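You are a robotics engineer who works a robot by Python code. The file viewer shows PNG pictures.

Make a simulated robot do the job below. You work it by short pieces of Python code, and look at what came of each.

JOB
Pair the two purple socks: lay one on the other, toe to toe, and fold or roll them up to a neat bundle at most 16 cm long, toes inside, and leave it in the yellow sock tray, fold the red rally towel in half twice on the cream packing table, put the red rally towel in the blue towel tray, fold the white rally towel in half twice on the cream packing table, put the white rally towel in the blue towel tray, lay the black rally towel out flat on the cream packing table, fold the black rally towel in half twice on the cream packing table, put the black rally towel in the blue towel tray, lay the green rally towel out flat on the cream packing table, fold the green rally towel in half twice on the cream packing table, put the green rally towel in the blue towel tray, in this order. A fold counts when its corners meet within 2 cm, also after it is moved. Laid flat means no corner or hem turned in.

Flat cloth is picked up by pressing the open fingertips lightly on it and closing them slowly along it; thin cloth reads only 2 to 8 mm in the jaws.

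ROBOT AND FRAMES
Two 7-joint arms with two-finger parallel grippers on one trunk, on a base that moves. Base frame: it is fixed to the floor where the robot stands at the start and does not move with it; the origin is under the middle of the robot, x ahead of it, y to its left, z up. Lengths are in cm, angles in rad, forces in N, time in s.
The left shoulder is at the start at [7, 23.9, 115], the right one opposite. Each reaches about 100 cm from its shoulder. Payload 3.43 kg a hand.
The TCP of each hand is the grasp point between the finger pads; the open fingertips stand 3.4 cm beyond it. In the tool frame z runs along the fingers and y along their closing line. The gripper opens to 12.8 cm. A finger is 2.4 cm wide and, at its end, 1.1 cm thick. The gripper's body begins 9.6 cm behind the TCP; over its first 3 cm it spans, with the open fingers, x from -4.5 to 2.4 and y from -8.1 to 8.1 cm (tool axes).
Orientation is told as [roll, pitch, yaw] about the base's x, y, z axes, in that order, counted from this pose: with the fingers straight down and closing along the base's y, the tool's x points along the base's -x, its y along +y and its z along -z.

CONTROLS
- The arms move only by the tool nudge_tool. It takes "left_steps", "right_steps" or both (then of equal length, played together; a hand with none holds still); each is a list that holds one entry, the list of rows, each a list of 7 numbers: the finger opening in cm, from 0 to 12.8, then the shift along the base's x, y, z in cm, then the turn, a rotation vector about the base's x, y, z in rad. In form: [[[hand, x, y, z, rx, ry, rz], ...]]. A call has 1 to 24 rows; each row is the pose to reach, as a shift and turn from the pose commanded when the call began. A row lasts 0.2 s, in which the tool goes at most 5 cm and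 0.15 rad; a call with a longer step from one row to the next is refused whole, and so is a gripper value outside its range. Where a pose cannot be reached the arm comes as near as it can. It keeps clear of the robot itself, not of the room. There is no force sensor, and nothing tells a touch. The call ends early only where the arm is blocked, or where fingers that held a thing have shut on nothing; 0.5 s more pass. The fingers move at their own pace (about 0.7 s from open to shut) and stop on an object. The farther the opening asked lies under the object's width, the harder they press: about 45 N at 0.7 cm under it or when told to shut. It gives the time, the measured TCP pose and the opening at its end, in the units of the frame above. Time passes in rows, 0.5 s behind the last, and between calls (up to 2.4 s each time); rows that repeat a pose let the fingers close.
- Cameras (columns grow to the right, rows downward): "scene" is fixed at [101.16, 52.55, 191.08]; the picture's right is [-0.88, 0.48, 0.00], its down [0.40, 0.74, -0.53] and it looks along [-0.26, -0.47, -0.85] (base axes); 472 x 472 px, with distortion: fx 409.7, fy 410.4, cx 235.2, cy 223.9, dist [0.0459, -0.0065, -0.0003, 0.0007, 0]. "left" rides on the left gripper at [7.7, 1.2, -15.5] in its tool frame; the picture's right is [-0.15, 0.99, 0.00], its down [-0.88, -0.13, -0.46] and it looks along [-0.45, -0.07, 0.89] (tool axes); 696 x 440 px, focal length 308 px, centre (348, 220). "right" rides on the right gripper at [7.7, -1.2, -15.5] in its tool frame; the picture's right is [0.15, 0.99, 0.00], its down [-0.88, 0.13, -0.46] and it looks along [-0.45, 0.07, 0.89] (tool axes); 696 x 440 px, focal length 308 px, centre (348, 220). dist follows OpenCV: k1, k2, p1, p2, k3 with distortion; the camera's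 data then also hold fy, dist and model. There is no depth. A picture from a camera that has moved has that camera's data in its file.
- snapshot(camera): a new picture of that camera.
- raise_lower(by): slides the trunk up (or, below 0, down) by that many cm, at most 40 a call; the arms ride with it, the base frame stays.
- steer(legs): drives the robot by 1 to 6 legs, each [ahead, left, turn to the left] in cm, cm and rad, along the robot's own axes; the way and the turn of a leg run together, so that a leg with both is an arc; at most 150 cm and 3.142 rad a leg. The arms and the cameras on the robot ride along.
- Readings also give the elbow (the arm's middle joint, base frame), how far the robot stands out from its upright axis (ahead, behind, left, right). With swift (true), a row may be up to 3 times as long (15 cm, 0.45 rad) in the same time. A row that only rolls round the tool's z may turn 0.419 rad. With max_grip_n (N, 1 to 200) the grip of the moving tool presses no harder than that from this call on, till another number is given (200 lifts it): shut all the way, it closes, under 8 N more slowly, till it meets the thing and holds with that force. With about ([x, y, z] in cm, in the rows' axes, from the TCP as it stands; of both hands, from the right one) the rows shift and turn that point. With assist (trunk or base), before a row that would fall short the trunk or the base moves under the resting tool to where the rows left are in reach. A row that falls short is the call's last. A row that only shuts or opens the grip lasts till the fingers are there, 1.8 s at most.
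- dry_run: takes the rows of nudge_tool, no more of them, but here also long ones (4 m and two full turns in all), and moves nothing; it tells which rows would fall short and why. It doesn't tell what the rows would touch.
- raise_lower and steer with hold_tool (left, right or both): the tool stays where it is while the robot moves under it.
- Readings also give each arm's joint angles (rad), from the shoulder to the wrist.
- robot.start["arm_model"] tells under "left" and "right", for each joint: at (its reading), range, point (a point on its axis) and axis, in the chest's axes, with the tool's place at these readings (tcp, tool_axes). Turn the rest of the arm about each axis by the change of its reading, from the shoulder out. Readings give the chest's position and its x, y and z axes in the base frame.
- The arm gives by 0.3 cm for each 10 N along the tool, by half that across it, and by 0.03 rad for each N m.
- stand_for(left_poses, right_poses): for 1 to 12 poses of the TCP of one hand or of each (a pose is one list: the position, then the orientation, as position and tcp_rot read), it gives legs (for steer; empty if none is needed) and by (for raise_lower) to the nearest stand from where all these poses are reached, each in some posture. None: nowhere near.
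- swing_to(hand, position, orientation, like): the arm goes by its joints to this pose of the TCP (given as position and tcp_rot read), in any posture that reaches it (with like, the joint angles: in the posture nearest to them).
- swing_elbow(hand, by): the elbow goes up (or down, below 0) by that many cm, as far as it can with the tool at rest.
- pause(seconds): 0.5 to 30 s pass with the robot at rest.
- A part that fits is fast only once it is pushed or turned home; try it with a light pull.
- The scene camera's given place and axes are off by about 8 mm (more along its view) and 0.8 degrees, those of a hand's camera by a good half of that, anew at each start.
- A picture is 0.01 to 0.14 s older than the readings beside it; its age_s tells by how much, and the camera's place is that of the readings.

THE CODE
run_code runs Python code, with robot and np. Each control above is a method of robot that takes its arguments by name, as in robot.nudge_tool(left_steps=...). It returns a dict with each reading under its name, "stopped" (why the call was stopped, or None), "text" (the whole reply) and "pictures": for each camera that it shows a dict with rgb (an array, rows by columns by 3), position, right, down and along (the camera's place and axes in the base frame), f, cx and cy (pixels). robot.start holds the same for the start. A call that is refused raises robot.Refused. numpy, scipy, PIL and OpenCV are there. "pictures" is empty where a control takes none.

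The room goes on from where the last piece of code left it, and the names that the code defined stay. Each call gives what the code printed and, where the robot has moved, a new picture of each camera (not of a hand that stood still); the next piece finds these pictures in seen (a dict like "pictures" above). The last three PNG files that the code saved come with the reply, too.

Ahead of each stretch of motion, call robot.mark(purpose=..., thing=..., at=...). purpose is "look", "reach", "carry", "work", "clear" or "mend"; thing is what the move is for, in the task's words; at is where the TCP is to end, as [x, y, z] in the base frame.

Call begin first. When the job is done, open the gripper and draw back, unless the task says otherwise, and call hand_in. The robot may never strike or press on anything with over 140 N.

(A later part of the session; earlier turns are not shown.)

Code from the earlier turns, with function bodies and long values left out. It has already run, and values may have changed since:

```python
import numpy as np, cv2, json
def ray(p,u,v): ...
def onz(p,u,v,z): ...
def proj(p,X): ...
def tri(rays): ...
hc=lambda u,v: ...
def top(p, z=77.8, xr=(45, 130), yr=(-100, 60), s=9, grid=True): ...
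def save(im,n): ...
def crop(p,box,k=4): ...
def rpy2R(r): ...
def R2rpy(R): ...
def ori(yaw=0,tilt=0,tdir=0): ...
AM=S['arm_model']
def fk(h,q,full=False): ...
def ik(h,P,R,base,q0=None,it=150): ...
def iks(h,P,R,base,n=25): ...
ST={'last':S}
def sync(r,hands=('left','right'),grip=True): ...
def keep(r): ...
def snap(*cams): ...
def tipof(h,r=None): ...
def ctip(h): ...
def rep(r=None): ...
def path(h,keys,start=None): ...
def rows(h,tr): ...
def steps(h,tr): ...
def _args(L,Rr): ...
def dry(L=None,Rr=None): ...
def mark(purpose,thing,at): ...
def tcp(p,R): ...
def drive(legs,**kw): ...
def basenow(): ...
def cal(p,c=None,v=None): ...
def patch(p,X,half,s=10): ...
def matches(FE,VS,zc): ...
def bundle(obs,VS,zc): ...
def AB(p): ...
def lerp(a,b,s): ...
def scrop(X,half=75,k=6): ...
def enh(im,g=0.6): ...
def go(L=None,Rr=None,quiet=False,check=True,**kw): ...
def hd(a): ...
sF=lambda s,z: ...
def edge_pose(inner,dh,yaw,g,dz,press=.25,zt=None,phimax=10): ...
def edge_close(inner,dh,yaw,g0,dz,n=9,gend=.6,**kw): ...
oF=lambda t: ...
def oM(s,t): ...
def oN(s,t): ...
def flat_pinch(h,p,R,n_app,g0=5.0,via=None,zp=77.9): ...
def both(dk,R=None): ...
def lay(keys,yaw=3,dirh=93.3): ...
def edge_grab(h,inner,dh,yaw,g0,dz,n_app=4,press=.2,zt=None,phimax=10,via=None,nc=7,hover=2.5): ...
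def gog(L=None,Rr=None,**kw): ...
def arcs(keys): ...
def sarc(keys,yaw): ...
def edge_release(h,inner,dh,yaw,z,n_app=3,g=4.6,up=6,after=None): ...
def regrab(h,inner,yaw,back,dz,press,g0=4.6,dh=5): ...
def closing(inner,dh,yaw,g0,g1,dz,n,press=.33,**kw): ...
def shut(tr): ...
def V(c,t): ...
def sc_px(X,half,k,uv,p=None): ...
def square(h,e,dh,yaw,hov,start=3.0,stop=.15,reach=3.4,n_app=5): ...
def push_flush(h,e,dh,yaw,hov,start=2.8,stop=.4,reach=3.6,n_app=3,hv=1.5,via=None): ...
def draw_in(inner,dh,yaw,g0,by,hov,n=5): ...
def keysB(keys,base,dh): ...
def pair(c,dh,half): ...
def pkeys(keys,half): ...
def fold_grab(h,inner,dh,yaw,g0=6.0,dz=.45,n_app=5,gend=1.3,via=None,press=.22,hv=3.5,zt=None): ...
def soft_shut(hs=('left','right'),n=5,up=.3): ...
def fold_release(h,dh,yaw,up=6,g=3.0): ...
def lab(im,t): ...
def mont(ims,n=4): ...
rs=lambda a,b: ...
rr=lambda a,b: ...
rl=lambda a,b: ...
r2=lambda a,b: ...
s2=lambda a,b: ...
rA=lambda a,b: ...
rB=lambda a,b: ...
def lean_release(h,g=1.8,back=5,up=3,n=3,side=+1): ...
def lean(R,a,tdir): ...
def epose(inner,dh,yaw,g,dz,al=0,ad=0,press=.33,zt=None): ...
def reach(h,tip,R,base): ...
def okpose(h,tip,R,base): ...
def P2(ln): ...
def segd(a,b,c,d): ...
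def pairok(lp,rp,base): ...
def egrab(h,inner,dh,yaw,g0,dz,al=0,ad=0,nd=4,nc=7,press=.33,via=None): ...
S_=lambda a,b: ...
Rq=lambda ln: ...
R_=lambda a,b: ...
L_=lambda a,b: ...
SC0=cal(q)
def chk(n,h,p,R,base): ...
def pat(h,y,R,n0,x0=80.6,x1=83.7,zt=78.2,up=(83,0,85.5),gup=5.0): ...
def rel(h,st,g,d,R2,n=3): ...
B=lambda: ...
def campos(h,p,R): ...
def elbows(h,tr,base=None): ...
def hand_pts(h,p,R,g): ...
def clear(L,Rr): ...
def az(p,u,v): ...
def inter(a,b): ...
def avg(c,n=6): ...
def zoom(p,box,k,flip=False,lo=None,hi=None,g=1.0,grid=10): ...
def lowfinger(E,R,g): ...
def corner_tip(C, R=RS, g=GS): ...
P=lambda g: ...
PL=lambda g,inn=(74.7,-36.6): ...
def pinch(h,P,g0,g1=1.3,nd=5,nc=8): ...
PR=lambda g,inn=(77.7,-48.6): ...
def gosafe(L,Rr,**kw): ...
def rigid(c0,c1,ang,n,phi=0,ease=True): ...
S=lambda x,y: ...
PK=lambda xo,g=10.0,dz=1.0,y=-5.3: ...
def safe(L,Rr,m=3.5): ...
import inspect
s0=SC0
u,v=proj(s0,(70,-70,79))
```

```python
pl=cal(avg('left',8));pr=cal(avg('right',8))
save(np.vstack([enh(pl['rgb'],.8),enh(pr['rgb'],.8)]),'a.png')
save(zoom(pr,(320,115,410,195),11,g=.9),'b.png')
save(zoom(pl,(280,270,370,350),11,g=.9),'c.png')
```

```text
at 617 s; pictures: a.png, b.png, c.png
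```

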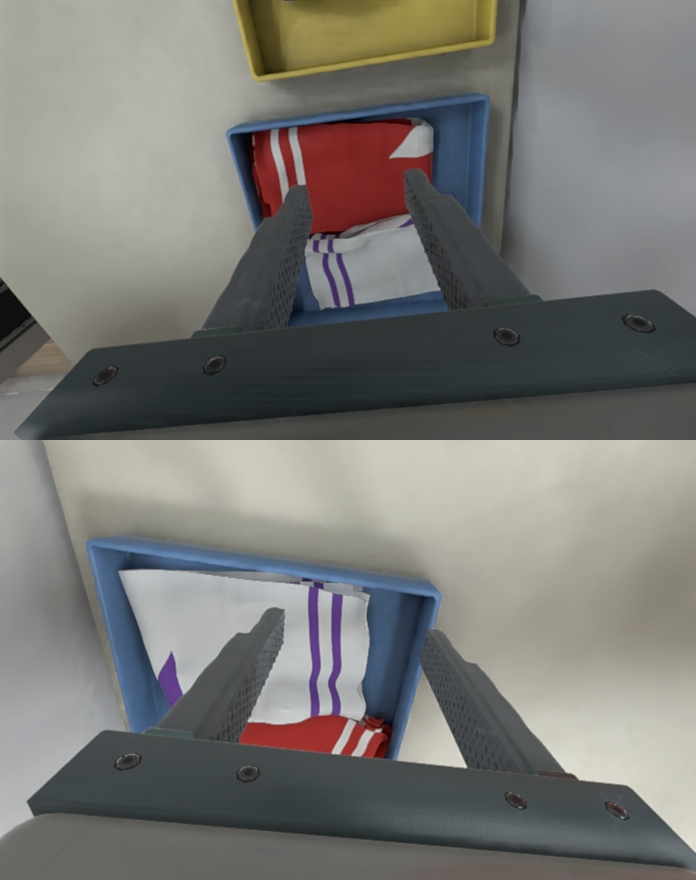

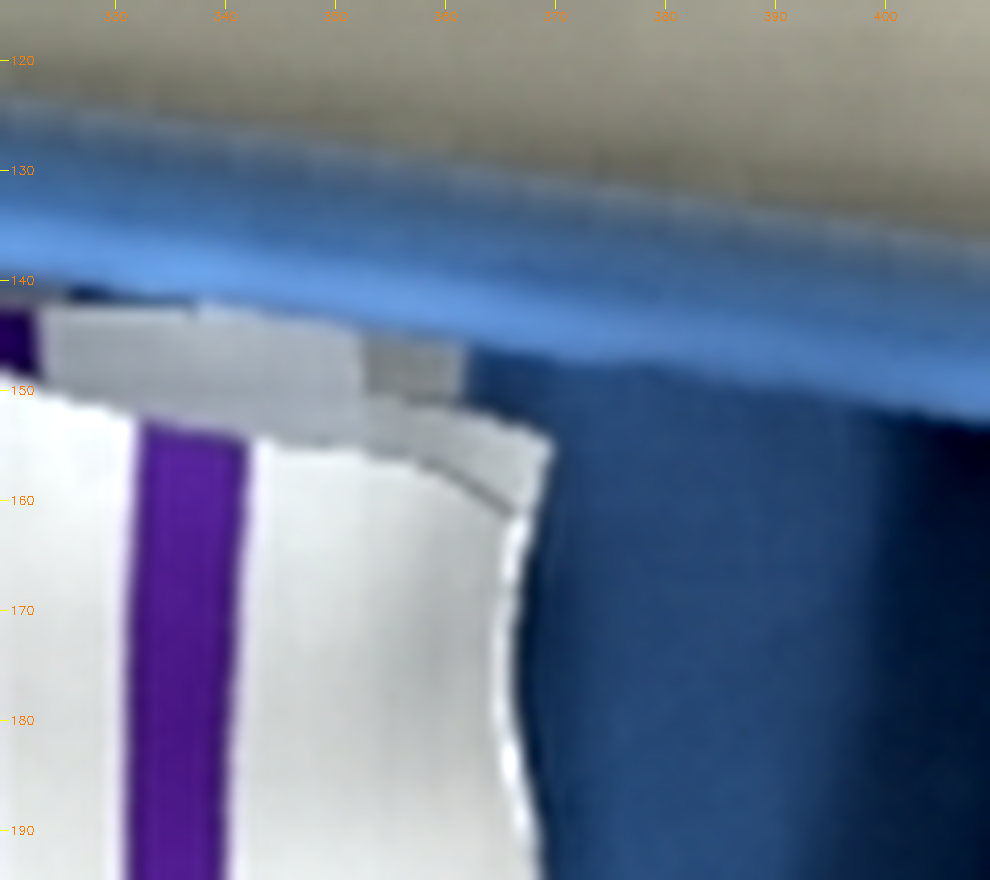

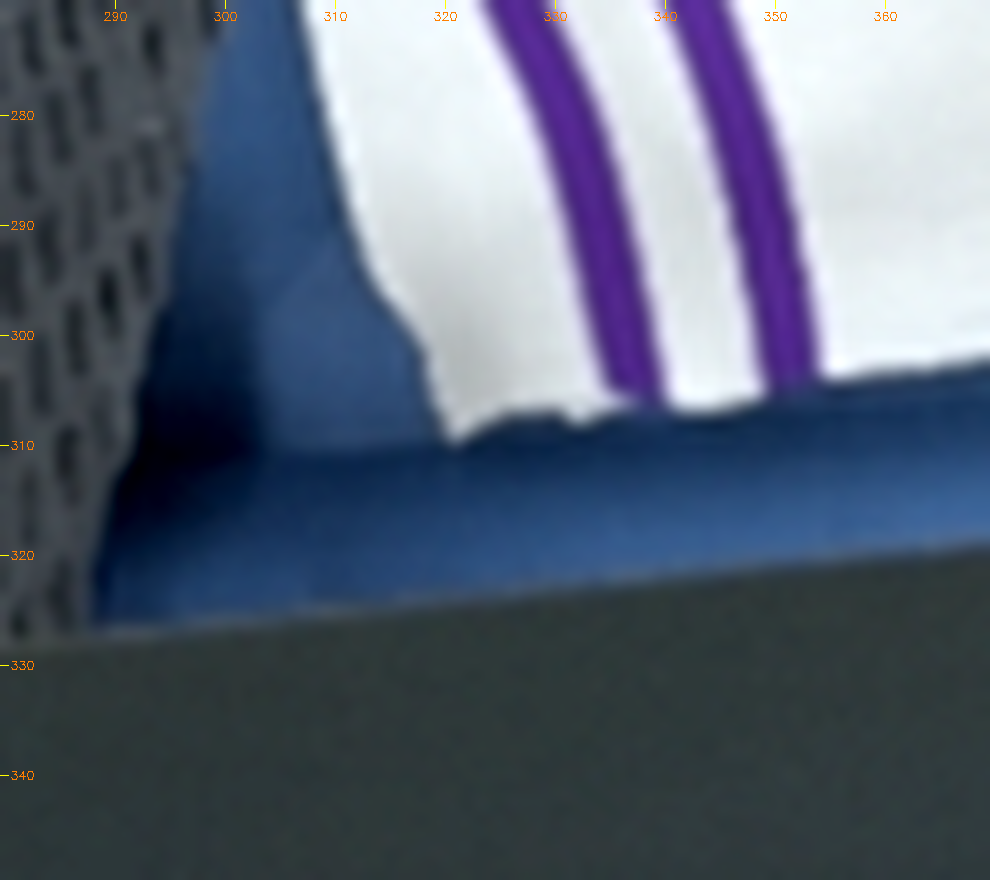

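```python
C1,e=tri([ray(pl,321,309.7),ray(pr,366.3,161.3)]);print(C1,e)
print('stripe',tri([ray(pl,340,306.5),ray(pr,342.3,154)]), tri([ray(pl,353.7,304),ray(pr,311,148)]))
C4,e=tri([ray(pl,332,308),ray(pr,352.3,143.5)]);print('C4?',C4,e)
for n,uv,z in [('C3',(369.7,154.8),79.6),('C3',(369.7,154.8),80),('C2',(362.3,143.5),78.6),('C4',(352.3,143.5),79.1)]:
    X=onz(pr,*uv,z);print(n,X.round(2),np.linalg.norm(X-C1).round(2),np.linalg.norm((X-C1)[:2]).round(2),proj(pl,X).round(1))
for uv in [(94,103),(435,150)]: print(onz(pr,*uv,82.3))
for uv in [(232,134),(485,100)]: print(onz(pl,*uv,82.3))
```

```text
[95.96461177 -6.84760396 80.64842318] [0.2, 0.2]
stripe (array([98.28324494, -7.00983188, 80.08779713]), [0.54, 0.54]) (array([100.55944194,  -6.98024451,  79.87879272]), [0.24, 0.24])
C4? [97.31853911 -7.77796497 79.47461204] [0.23, 0.23]
C3 [95.56 -7.09 79.6 ] 1.15 0.48 [317.7 306.1]
C3 [95.57 -7.2  80.  ] 0.83 0.53 [317.6 308.6]
C2 [96.29 -7.67 78.6 ] 2.23 0.89 [323.8 303.8]
C4 [97.1  -7.65 79.1 ] 2.08 1.39 [329.  305.6]
[115.70095719  -8.26655867  82.3       ]
[91.17331043 -8.88598579 82.3       ]
[91.26234583 18.55768053 82.3       ]
[116.0273826   18.92437439  82.3       ]
at 617 s; pictures: none, as the robot has not moved
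```

```python
import linecache
ks=sorted([k for k in linecache.cache if k.startswith('code')],key=lambda k:int(''.join(c for c in k if c.isdigit())))
for uv in [(366.3,161.3),(364.5,175),(366,185),(369,195),(369,215)]: print(onz(pr,*uv,80.4).round(2))
mark('work','white rally towel',(95.4,-6.2,82.5))
Rp=ori(90,0,0)
Rr=path('right',[(4,(95.45,-6.2,82),Rp,0.0),(4,(95.4,-6.2,79.05),None,None),(2,None,None,None)])
safe(None,Rr);go(None,Rr)
mark('clear','white rally towel',(96,-6,90))
Rr=path('right',[(3,(95.2,-6.2,82.5),None,0.3),(3,(96.5,-6,86.5),ori(90,4,0),7)])
go(None,Rr)
pl=cal(avg('left',8));pr=cal(avg('right',8))
u,v=proj(pr,(96,-7,80)).astype(int)
save(zoom(pr,(u-45,v-40,u+45,v+40),11,g=.9),'b.png')
save(zoom(pl,(280,270,370,350),11,g=.9),'c.png')
```

```text
[95.76 -6.74 80.4 ]
[95.71 -5.6  80.4 ]
[95.44 -4.78 80.4 ]
[95.05 -3.95 80.4 ]
[94.72 -2.12 80.4 ]
clear 12.8 [(np.float64(0.98), 0.017)]
t 619.6 stopped None base [34.11, -14.05, 0.003] chest z 114.71
  left tip [102.94  16.01  95.01] err [-0.07  0.03  0.01] [-0.005 -0.002 -0.002] grip 5.97 q [ 1.78  0.72 -1.72  1.44  1.73 -1.58 -0.82] elb [74.8, 35.6, 121.4]
  right tip [95.38 -6.28 79.1 ] err [-0.01 -0.09  0.05] [0.002 0.002 0.002] grip 0.18 q [ 1.54  0.07 -1.76  1.4   1.57 -1.37 -0.24] elb [84.0, -37.9, 112.9]
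t 621.7 stopped None base [34.11, -14.05, 0.003] chest z 115.0
  left tip [102.95  15.99  95.05] err [-0.06  0.01  0.05] [-0.005 -0.002 -0.002] grip 5.97 q [ 1.78  0.72 -1.72  1.44  1.72 -1.57 -0.82] elb [74.8, 35.7, 121.6]
  right tip [96.48 -6.05 86.49] err [-0.01 -0.05 -0.01] [-0.     0.002  0.   ] grip 7.02 q [ 1.65  0.08 -1.72  1.45  1.59 -1.42 -0.2 ] elb [83.9, -38.2, 117.8]
at 622 s; pictures: scene, right, b.png, c.png
```

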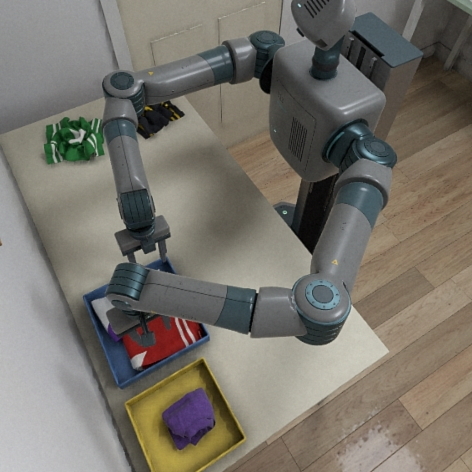

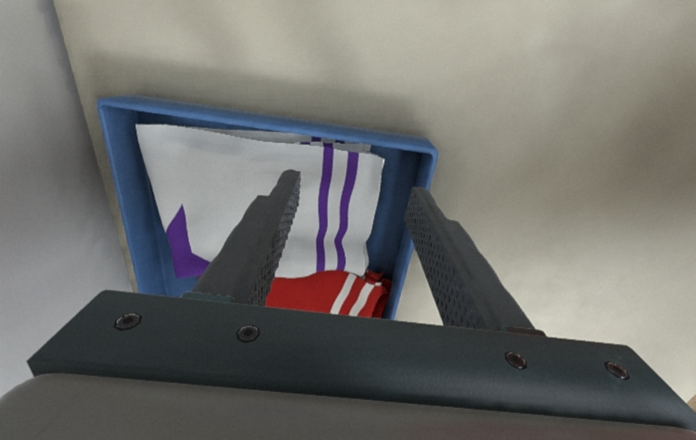

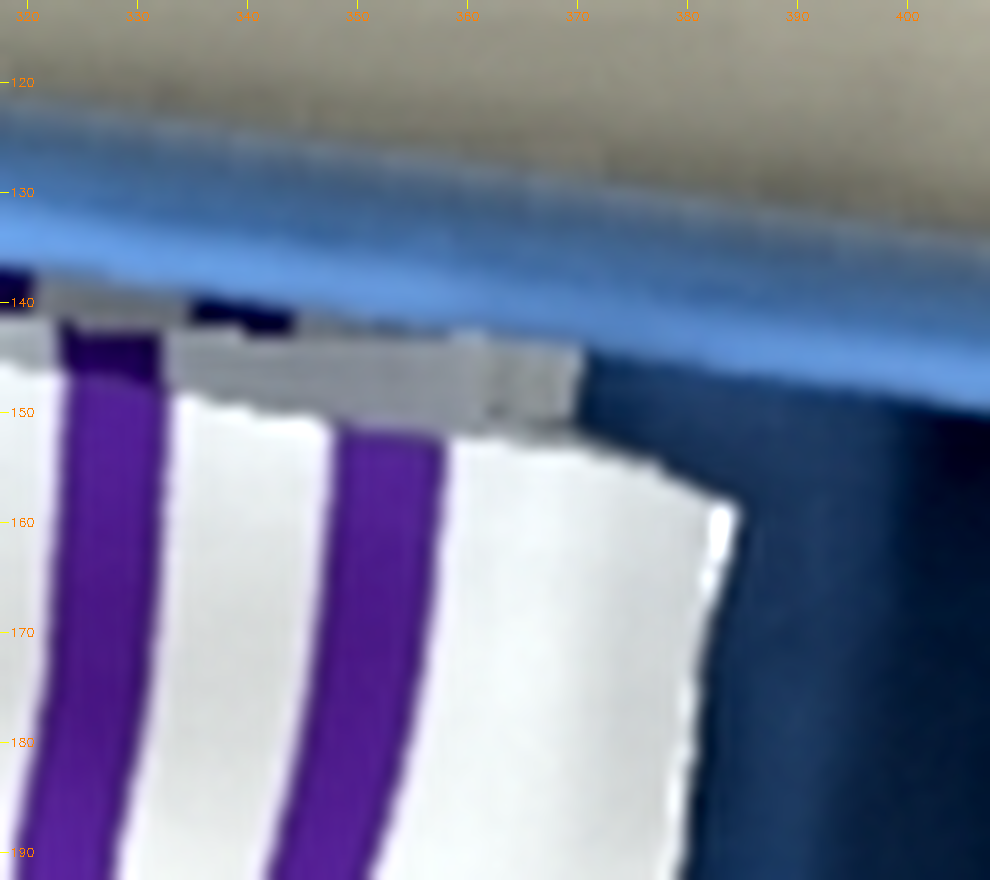

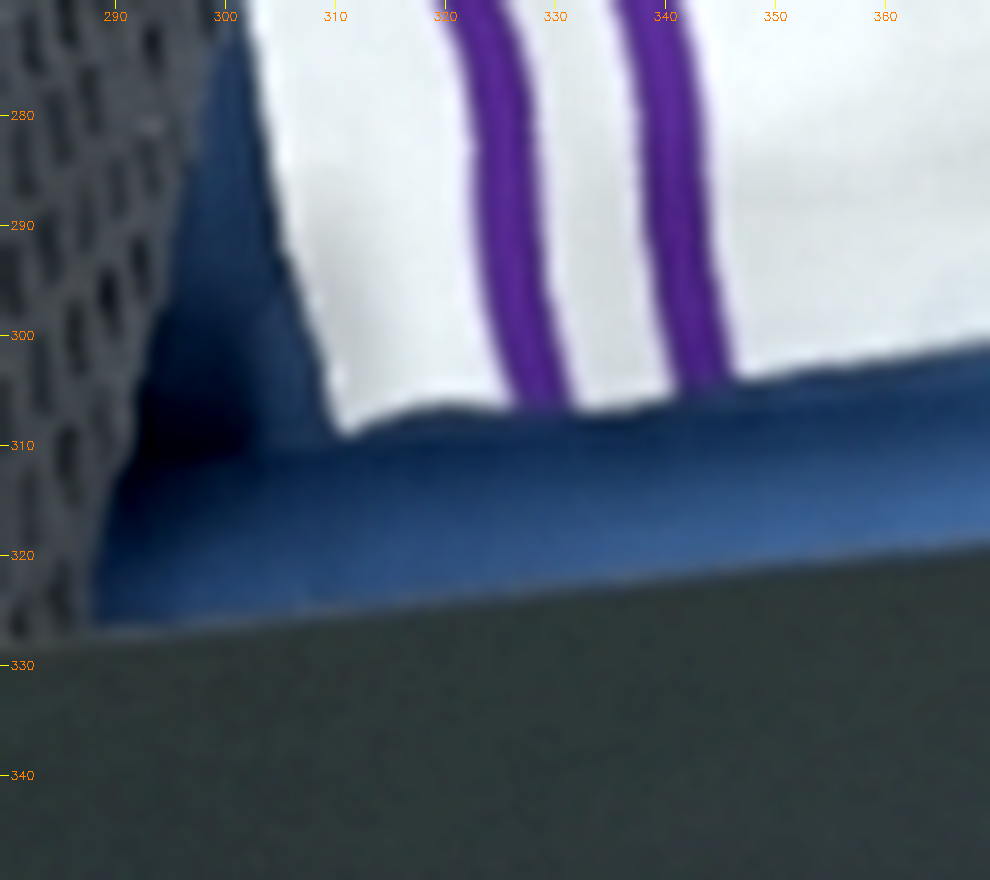

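```python
C1,e=tri([ray(pl,310.7,309.2),ray(pr,384.5,158.5)]);print(C1,e)
print('stripe',tri([ray(pl,332,306.5),ray(pr,347.7,151.3)]),tri([ray(pl,326.5,306.8),ray(pr,358,152.3)]), tri([ray(pl,346.5,303.7),ray(pr,323.3,146.5)]))
for n,uv,z in [('C2',(370.7,144),78.6),('C4',(362,143.5),79.1),('C4s',(332.5,143),79.1),('C2s',(344.5,142),78.6)]:
    X=onz(pr,*uv,z);print(n,X.round(2),np.linalg.norm(X-C1).round(2),np.linalg.norm((X-C1)[:2]).round(2),proj(pl,X).round(1))
for uv in [(102,102),(433,148)]: print(onz(pr,*uv,82.3))
save(np.vstack([enh(pl['rgb'],.8),enh(pr['rgb'],.8)]),'a.png')
save(np.hstack([enh(top(pl,79.6,xr=(90,119),yr=(-10,20),s=28),.8),enh(top(pr,79.6,xr=(90,119),yr=(-10,20),s=28),1.0)]),'b.png')
```

```text
[94.42208026 -7.00131122 80.30082879] [0.2, 0.2]
stripe (array([97.49387023, -7.03633588, 80.06930551]), [0.18, 0.18]) (array([96.6629305 , -7.07684321, 79.99128365]), [0.21, 0.21]) (array([99.58313761, -7.02341881, 79.75623174]), [0.18, 0.18])
C2 [95.49 -7.58 78.6 ] 2.09 1.21 [318.3 303.4]
C4 [96.24 -7.61 79.1 ] 2.26 1.92 [323.1 305.5]
C4s [98.73 -7.25 79.1 ] 4.48 4.32 [339.7 302.1]
C2s [97.75 -7.38 78.6 ] 3.76 3.35 [333.3 301.1]
[115.82573831  -8.26401657  82.3       ]
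[91.04666105 -8.84542318 82.3       ]
at 622 s; pictures: a.png, b.png
```

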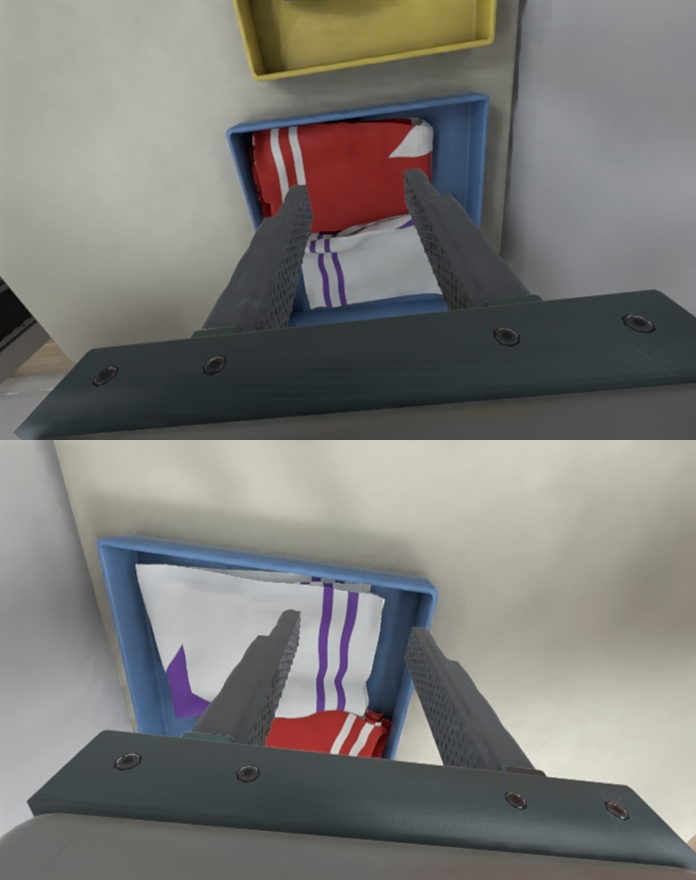

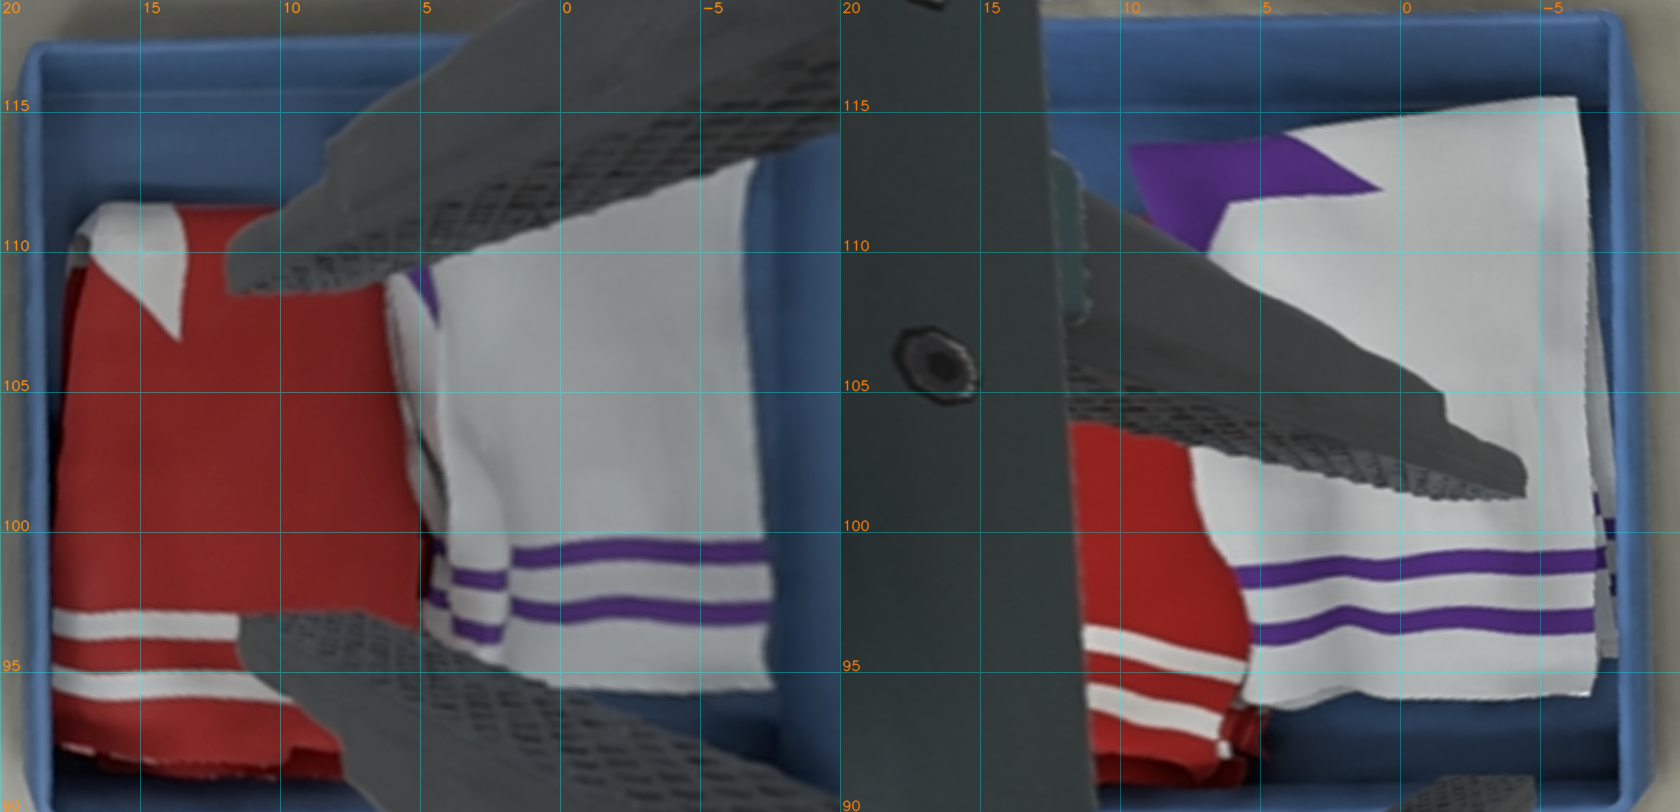

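```python
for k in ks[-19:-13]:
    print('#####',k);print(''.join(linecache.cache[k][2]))
# heights along the open edge
save(np.hstack([zoom(pl,(300,200,470,330),5,g=.9)]),'a.png')
save(zoom(pr,(120,105,400,215),4,g=.9),'b.png')
```

```text
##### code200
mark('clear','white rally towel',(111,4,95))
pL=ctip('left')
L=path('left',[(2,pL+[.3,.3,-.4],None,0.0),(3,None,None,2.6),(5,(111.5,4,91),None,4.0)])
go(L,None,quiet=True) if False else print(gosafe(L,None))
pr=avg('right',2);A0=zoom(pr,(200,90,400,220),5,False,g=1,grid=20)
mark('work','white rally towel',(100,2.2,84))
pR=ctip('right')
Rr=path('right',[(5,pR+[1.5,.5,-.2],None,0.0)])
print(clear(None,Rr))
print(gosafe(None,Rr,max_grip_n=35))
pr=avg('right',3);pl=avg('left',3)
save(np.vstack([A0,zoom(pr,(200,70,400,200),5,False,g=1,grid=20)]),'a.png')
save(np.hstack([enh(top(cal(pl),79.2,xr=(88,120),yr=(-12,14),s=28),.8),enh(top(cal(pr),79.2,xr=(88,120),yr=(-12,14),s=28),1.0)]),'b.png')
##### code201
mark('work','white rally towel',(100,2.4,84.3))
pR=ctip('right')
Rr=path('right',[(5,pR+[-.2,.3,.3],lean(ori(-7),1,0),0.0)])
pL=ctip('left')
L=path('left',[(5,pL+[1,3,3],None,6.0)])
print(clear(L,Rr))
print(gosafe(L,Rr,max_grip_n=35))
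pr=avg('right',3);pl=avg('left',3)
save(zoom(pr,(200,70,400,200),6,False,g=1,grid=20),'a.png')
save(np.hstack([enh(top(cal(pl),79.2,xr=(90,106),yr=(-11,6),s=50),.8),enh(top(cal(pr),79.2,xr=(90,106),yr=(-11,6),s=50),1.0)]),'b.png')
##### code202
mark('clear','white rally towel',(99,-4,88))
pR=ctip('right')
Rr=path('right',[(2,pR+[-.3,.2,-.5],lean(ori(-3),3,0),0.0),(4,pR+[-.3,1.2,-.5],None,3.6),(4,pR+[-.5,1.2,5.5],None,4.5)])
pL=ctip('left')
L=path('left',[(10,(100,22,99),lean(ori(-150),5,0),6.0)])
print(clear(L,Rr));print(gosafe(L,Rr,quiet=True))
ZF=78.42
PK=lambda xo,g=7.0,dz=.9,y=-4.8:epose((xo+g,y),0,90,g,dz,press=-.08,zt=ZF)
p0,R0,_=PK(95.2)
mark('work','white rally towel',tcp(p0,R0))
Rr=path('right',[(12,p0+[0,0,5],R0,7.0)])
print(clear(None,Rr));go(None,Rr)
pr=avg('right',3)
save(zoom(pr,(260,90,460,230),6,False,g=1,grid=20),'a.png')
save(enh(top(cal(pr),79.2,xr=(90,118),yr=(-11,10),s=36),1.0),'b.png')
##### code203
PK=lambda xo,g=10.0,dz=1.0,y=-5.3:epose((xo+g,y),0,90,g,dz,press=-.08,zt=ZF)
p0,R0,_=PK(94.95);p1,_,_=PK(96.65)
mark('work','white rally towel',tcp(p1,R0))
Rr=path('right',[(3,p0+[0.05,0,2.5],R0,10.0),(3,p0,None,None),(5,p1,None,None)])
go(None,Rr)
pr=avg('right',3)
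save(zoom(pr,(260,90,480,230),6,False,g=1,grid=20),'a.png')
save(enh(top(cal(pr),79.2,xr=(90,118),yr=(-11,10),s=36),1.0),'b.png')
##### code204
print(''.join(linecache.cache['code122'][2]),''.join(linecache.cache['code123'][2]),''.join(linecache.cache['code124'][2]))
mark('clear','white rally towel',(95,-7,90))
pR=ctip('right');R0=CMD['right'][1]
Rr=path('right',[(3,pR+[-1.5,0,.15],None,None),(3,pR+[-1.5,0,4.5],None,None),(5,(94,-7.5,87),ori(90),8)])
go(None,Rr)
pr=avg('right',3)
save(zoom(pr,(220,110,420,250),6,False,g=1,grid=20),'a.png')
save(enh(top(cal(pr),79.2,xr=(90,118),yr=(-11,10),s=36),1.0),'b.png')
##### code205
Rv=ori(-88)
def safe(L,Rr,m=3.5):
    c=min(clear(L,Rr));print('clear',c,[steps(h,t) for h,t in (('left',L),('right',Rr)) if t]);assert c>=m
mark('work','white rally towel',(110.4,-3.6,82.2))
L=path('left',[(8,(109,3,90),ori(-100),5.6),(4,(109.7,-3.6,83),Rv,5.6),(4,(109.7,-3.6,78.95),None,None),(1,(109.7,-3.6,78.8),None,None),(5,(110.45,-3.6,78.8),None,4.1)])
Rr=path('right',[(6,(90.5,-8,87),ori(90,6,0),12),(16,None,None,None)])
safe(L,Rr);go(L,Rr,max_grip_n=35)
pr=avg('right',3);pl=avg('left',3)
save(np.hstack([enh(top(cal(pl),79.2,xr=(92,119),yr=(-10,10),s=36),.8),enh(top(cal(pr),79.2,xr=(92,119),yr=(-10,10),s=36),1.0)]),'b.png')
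at 622 s; pictures: a.png, b.png
```

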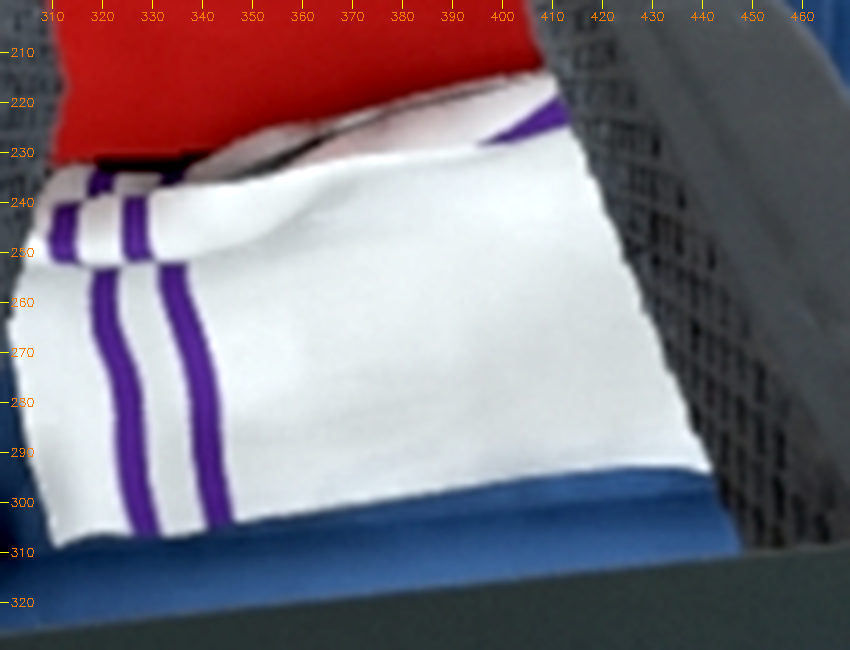

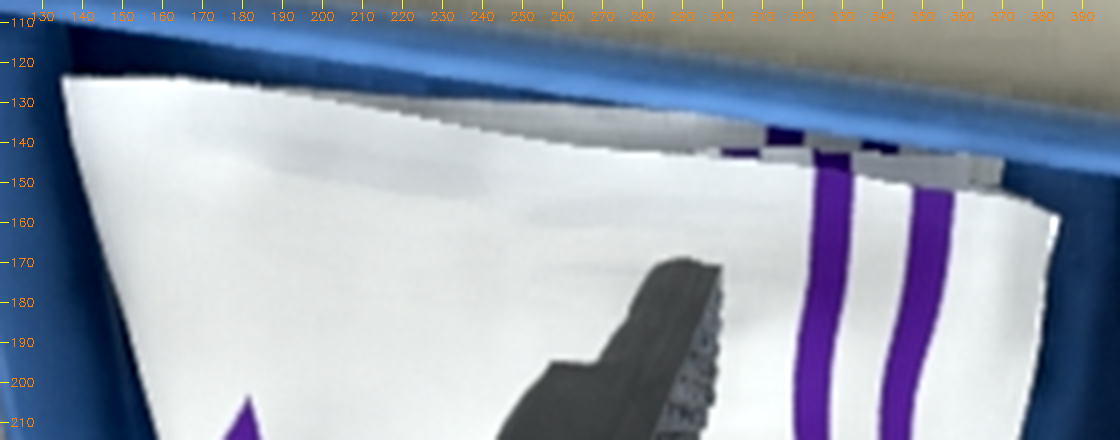

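```python
Rv=ori(-88)
mark('mend','white rally towel',(109.5,-3.8,82.2))
L=path('left',[(6,(108.3,3,90),ori(-95),5.6),(4,(108.8,-3.8,83),Rv,5.6),(4,(108.8,-3.8,78.95),None,None),(1,(108.8,-3.8,78.8),None,None),(5,(109.45,-3.8,78.8),None,4.3)])
Rr=path('right',[(6,(90.5,-8,87),ori(90,6,0),12),(14,None,None,None)])
safe(L,Rr);go(L,Rr,max_grip_n=35)
pr=cal(avg('right',4));pl=cal(avg('left',4))
save(np.hstack([enh(top(pl,79.4,xr=(90,119),yr=(-10,10),s=32),.8),enh(top(pr,79.4,xr=(90,119),yr=(-10,10),s=32),1.0)]),'b.png')
u,v=proj(pr,(97,-7,80)).astype(int)
save(zoom(pr,(u-55,v-40,u+45,v+40),10,g=.9),'a.png')
```

```text
clear 3.1 [(np.float64(2.95), 0.031), (np.float64(1.46), 0.006)]
Traceback (most recent call last):
  File "code222", line 5, in <module>
    safe(L,Rr);go(L,Rr,max_grip_n=35)
    ~~~~^^^^^^
  File "code205", line 3, in safe
    c=min(clear(L,Rr));print('clear',c,[steps(h,t) for h,t in (('left',L),('right',Rr)) if t]);assert c>=m
                                                                                                      ^^^^
AssertionError
at 622 s; pictures: none, as the robot has not moved
```

```python
Rr=path('right',[(6,(89.3,-8,87),ori(90,6,0),12),(14,None,None,None)])
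safe(L,Rr);go(L,Rr,max_grip_n=35)
pr=cal(avg('right',4));pl=cal(avg('left',4))
save(np.hstack([enh(top(pl,79.4,xr=(90,119),yr=(-10,10),s=32),.8),enh(top(pr,79.4,xr=(90,119),yr=(-10,10),s=32),1.0)]),'b.png')
u,v=proj(pr,(97,-7,80)).astype(int)
save(zoom(pr,(u-55,v-40,u+45,v+40),10,g=.9),'a.png')
```

```text
clear 4.2 [(np.float64(2.95), 0.031), (np.float64(1.72), 0.006)]
t 627.0 stopped None base [34.11, -14.05, 0.003] chest z 114.62
  left tip [109.36  -3.9   78.98] err [-0.07 -0.11  0.18] [ 0.002  0.005 -0.003] grip 4.11 q [ 1.54  0.24 -1.77  1.03  1.65 -1.38 -0.75] elb [83.4, 17.1, 112.6]
  right tip [89.29 -8.09 87.06] err [-0.01 -0.08  0.06] [-0.004 -0.     0.002] grip 12.0 q [ 1.68  0.16 -1.72  1.77  1.54 -1.43  0.04] elb [83.7, -41.4, 119.0]
at 627 s; pictures: scene, right, left, b.png, a.png
```

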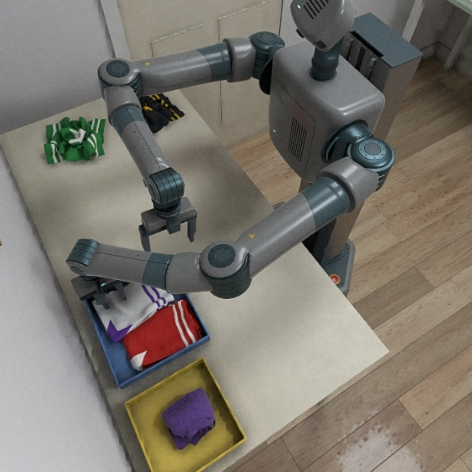

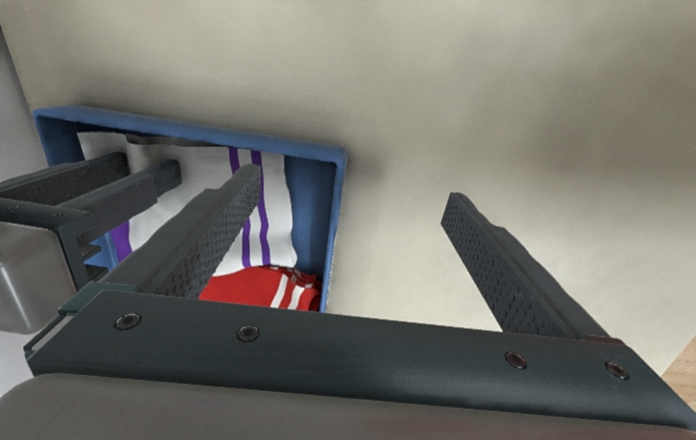

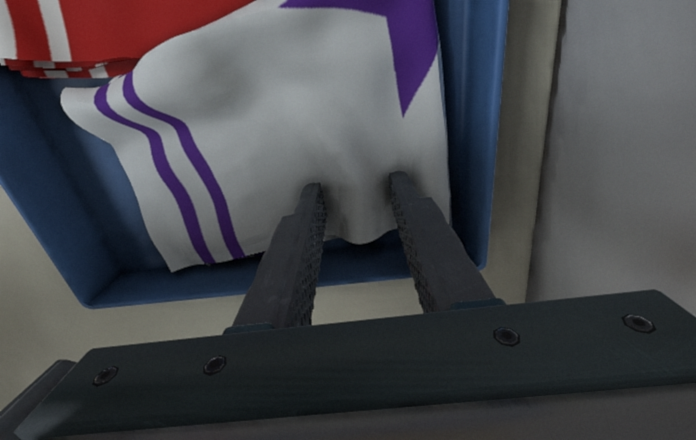

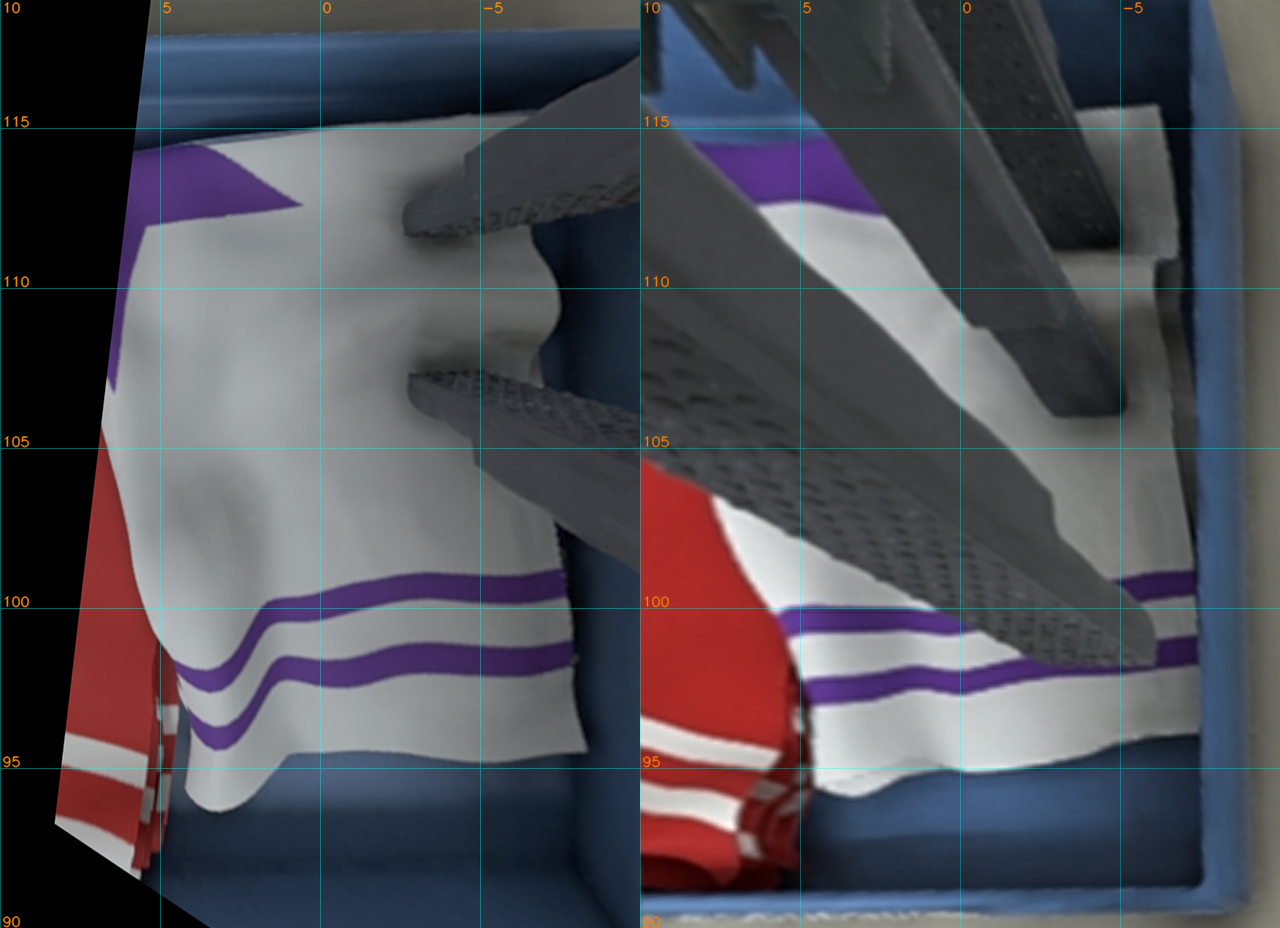

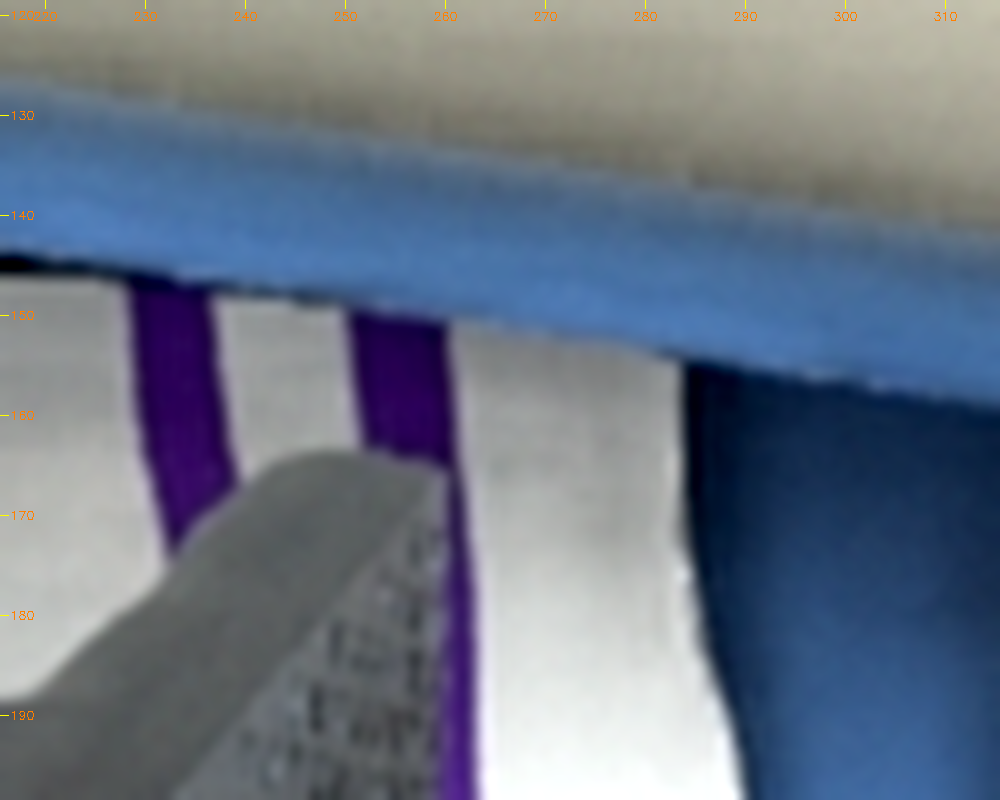

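```python
mark('clear','white rally towel',(105,12,96))
pL=ctip('left')
L=path('left',[(3,pL+[0,0,3],None,None),(4,(108,8,87),None,6.0),(4,(105,14,93),None,7.0)])
Rr=path('right',[(6,None,None,None),(5,(94.5,-6,86.5),ori(90,4,0),10)])
safe(L,Rr);go(L,Rr)
pr=cal(avg('right',8));pl=cal(avg('left',8))
save(np.hstack([enh(top(pl,79.6,xr=(90,119),yr=(-10,20),s=28),.8),enh(top(pr,79.6,xr=(90,119),yr=(-10,20),s=28),1.0)]),'a.png')
u,v=proj(pr,(97,-7,80)).astype(int)
save(zoom(pr,(u-50,v-35,u+40,v+35),11,g=.9),'b.png')
u,v=proj(pl,(97,-7,80)).astype(int)
save(zoom(pl,(u-35,v-45,u+55,v+25),11,g=.9),'c.png')
```

```text
clear 5.1 [(np.float64(4.18), 0), (np.float64(1.65), 0.007)]
t 629.7 stopped None base [34.11, -14.05, 0.003] chest z 114.71
  left tip [104.97  13.94  93.  ] err [-0.03 -0.05  0.  ] [-0.003 -0.     0.004] grip 7.02 q [ 1.75  0.65 -1.73  1.37  1.72 -1.55 -0.83] elb [76.7, 33.2, 120.6]
  right tip [94.46 -6.08 86.49] err [-0.02 -0.07 -0.01] [-0.002  0.005  0.001] grip 10.02 q [ 1.65  0.09 -1.7   1.52  1.58 -1.44 -0.14] elb [83.9, -38.8, 117.6]
at 630 s; pictures: scene, right, left, a.png, b.png, c.png
```

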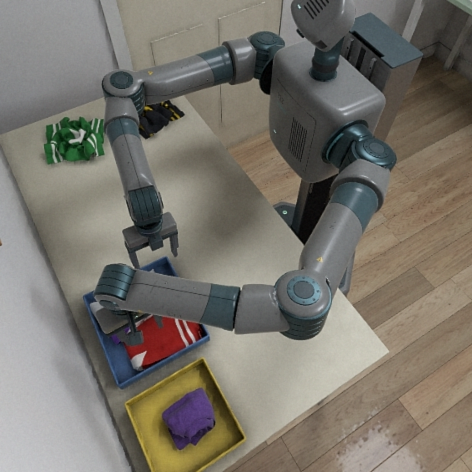

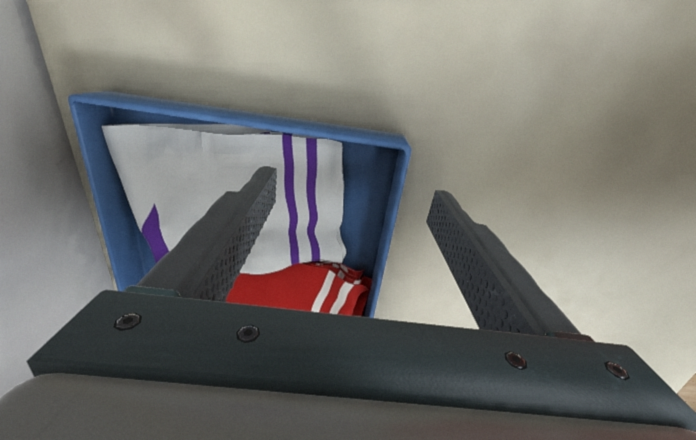

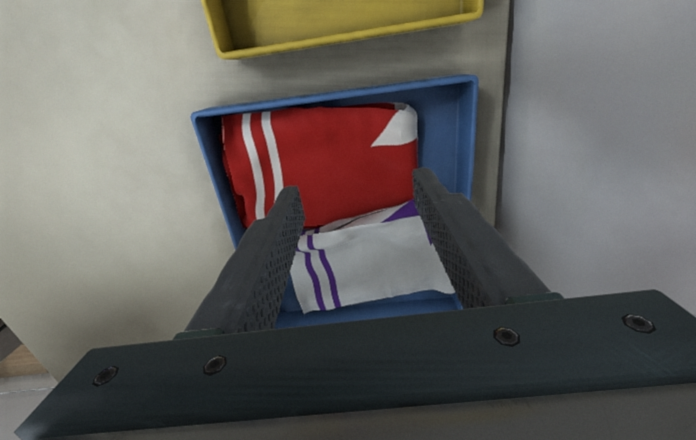

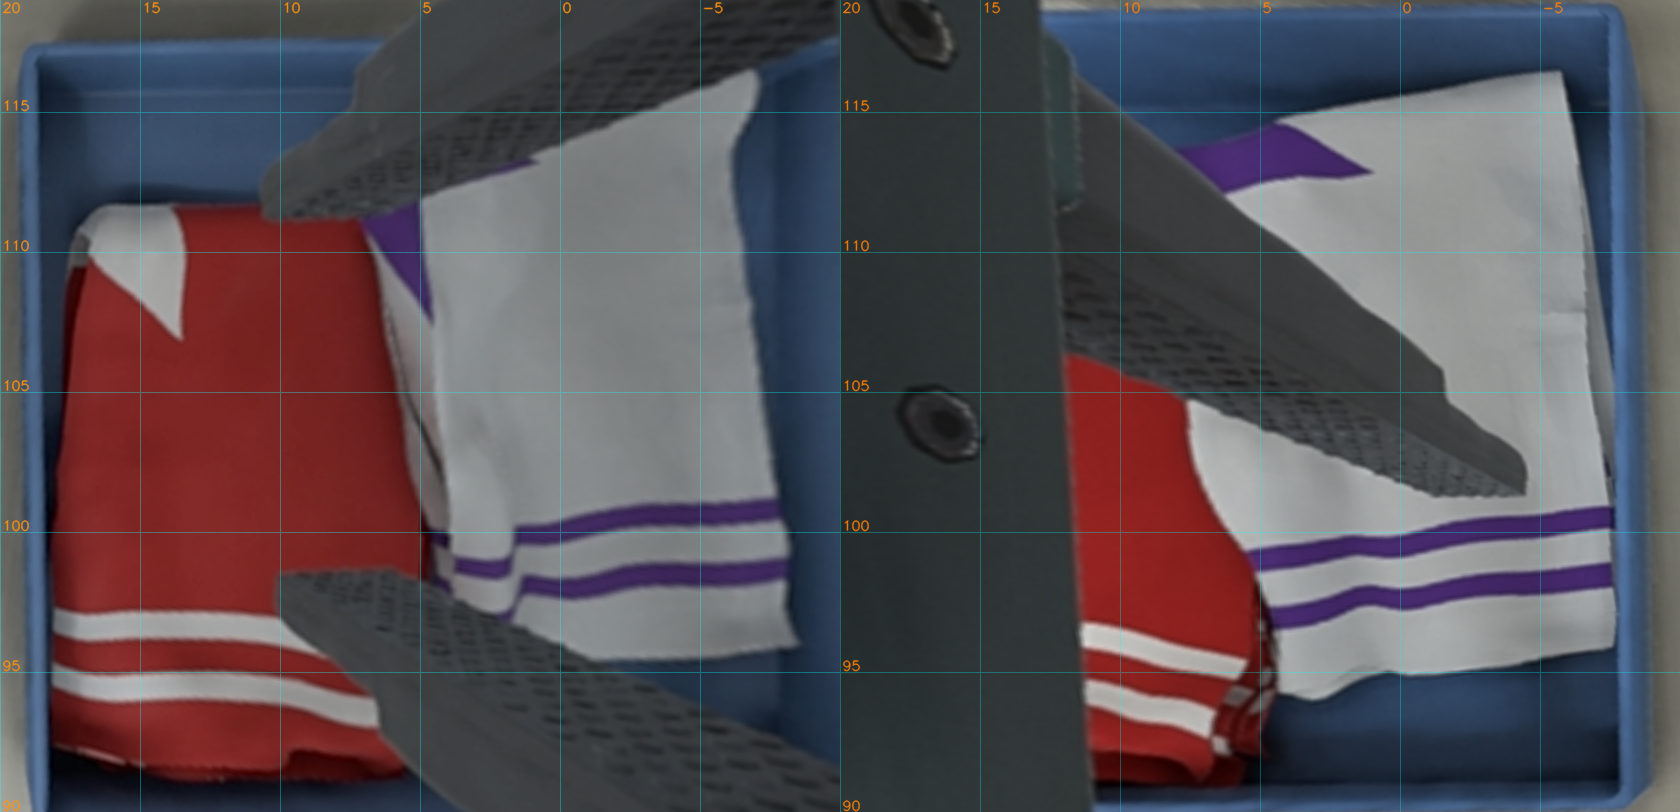

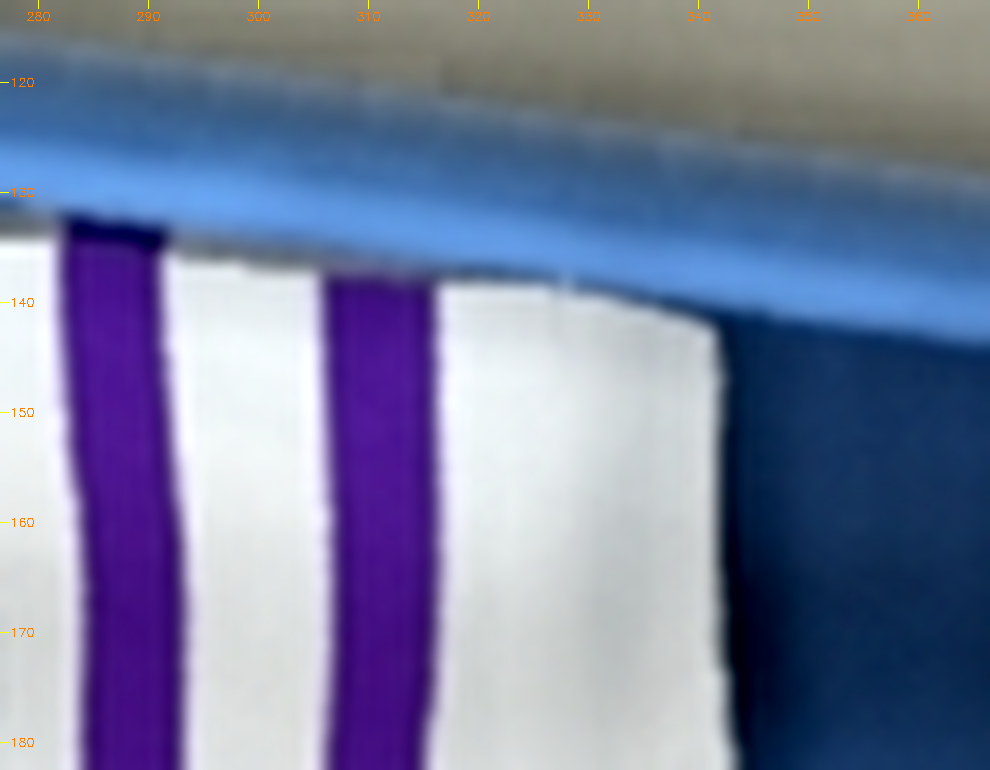

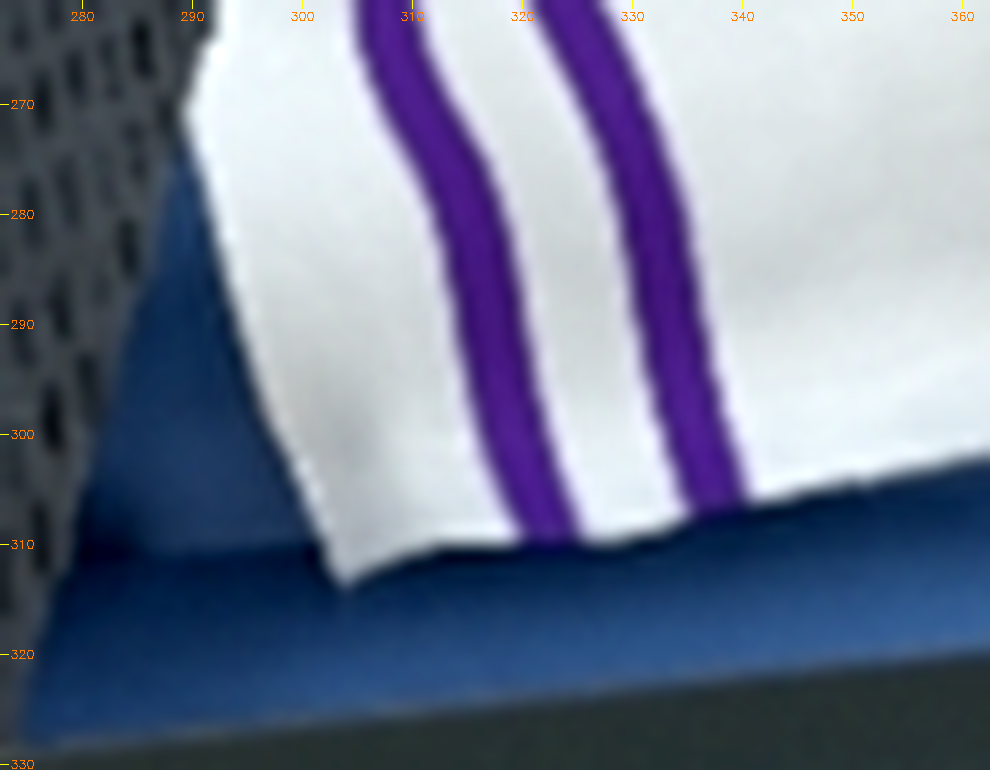

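```python
C1,e=tri([ray(pl,304,313.8),ray(pr,341.7,142.5)]);print(C1,e)
print('stripe',tri([ray(pl,325.5,309.7),ray(pr,305.7,137.3)]),tri([ray(pl,320,309.7),ray(pr,316.3,138.3)]))
print('lower stripe',onz(pr,282,133,79.1),onz(pr,292,134.5,79.1))
```

```text
[96.05957935 -7.81018666 80.32811007] [0.21, 0.21]
stripe (array([99.02518466, -7.67531478, 80.02006968]), [0.17, 0.17]) (array([98.21188683, -7.71413245, 79.88102718]), [0.21, 0.21])
lower stripe [101.05639427  -7.45263505  79.1       ] [100.19821799  -7.46285672  79.1       ]
at 630 s; pictures: none, as the robot has not moved
```

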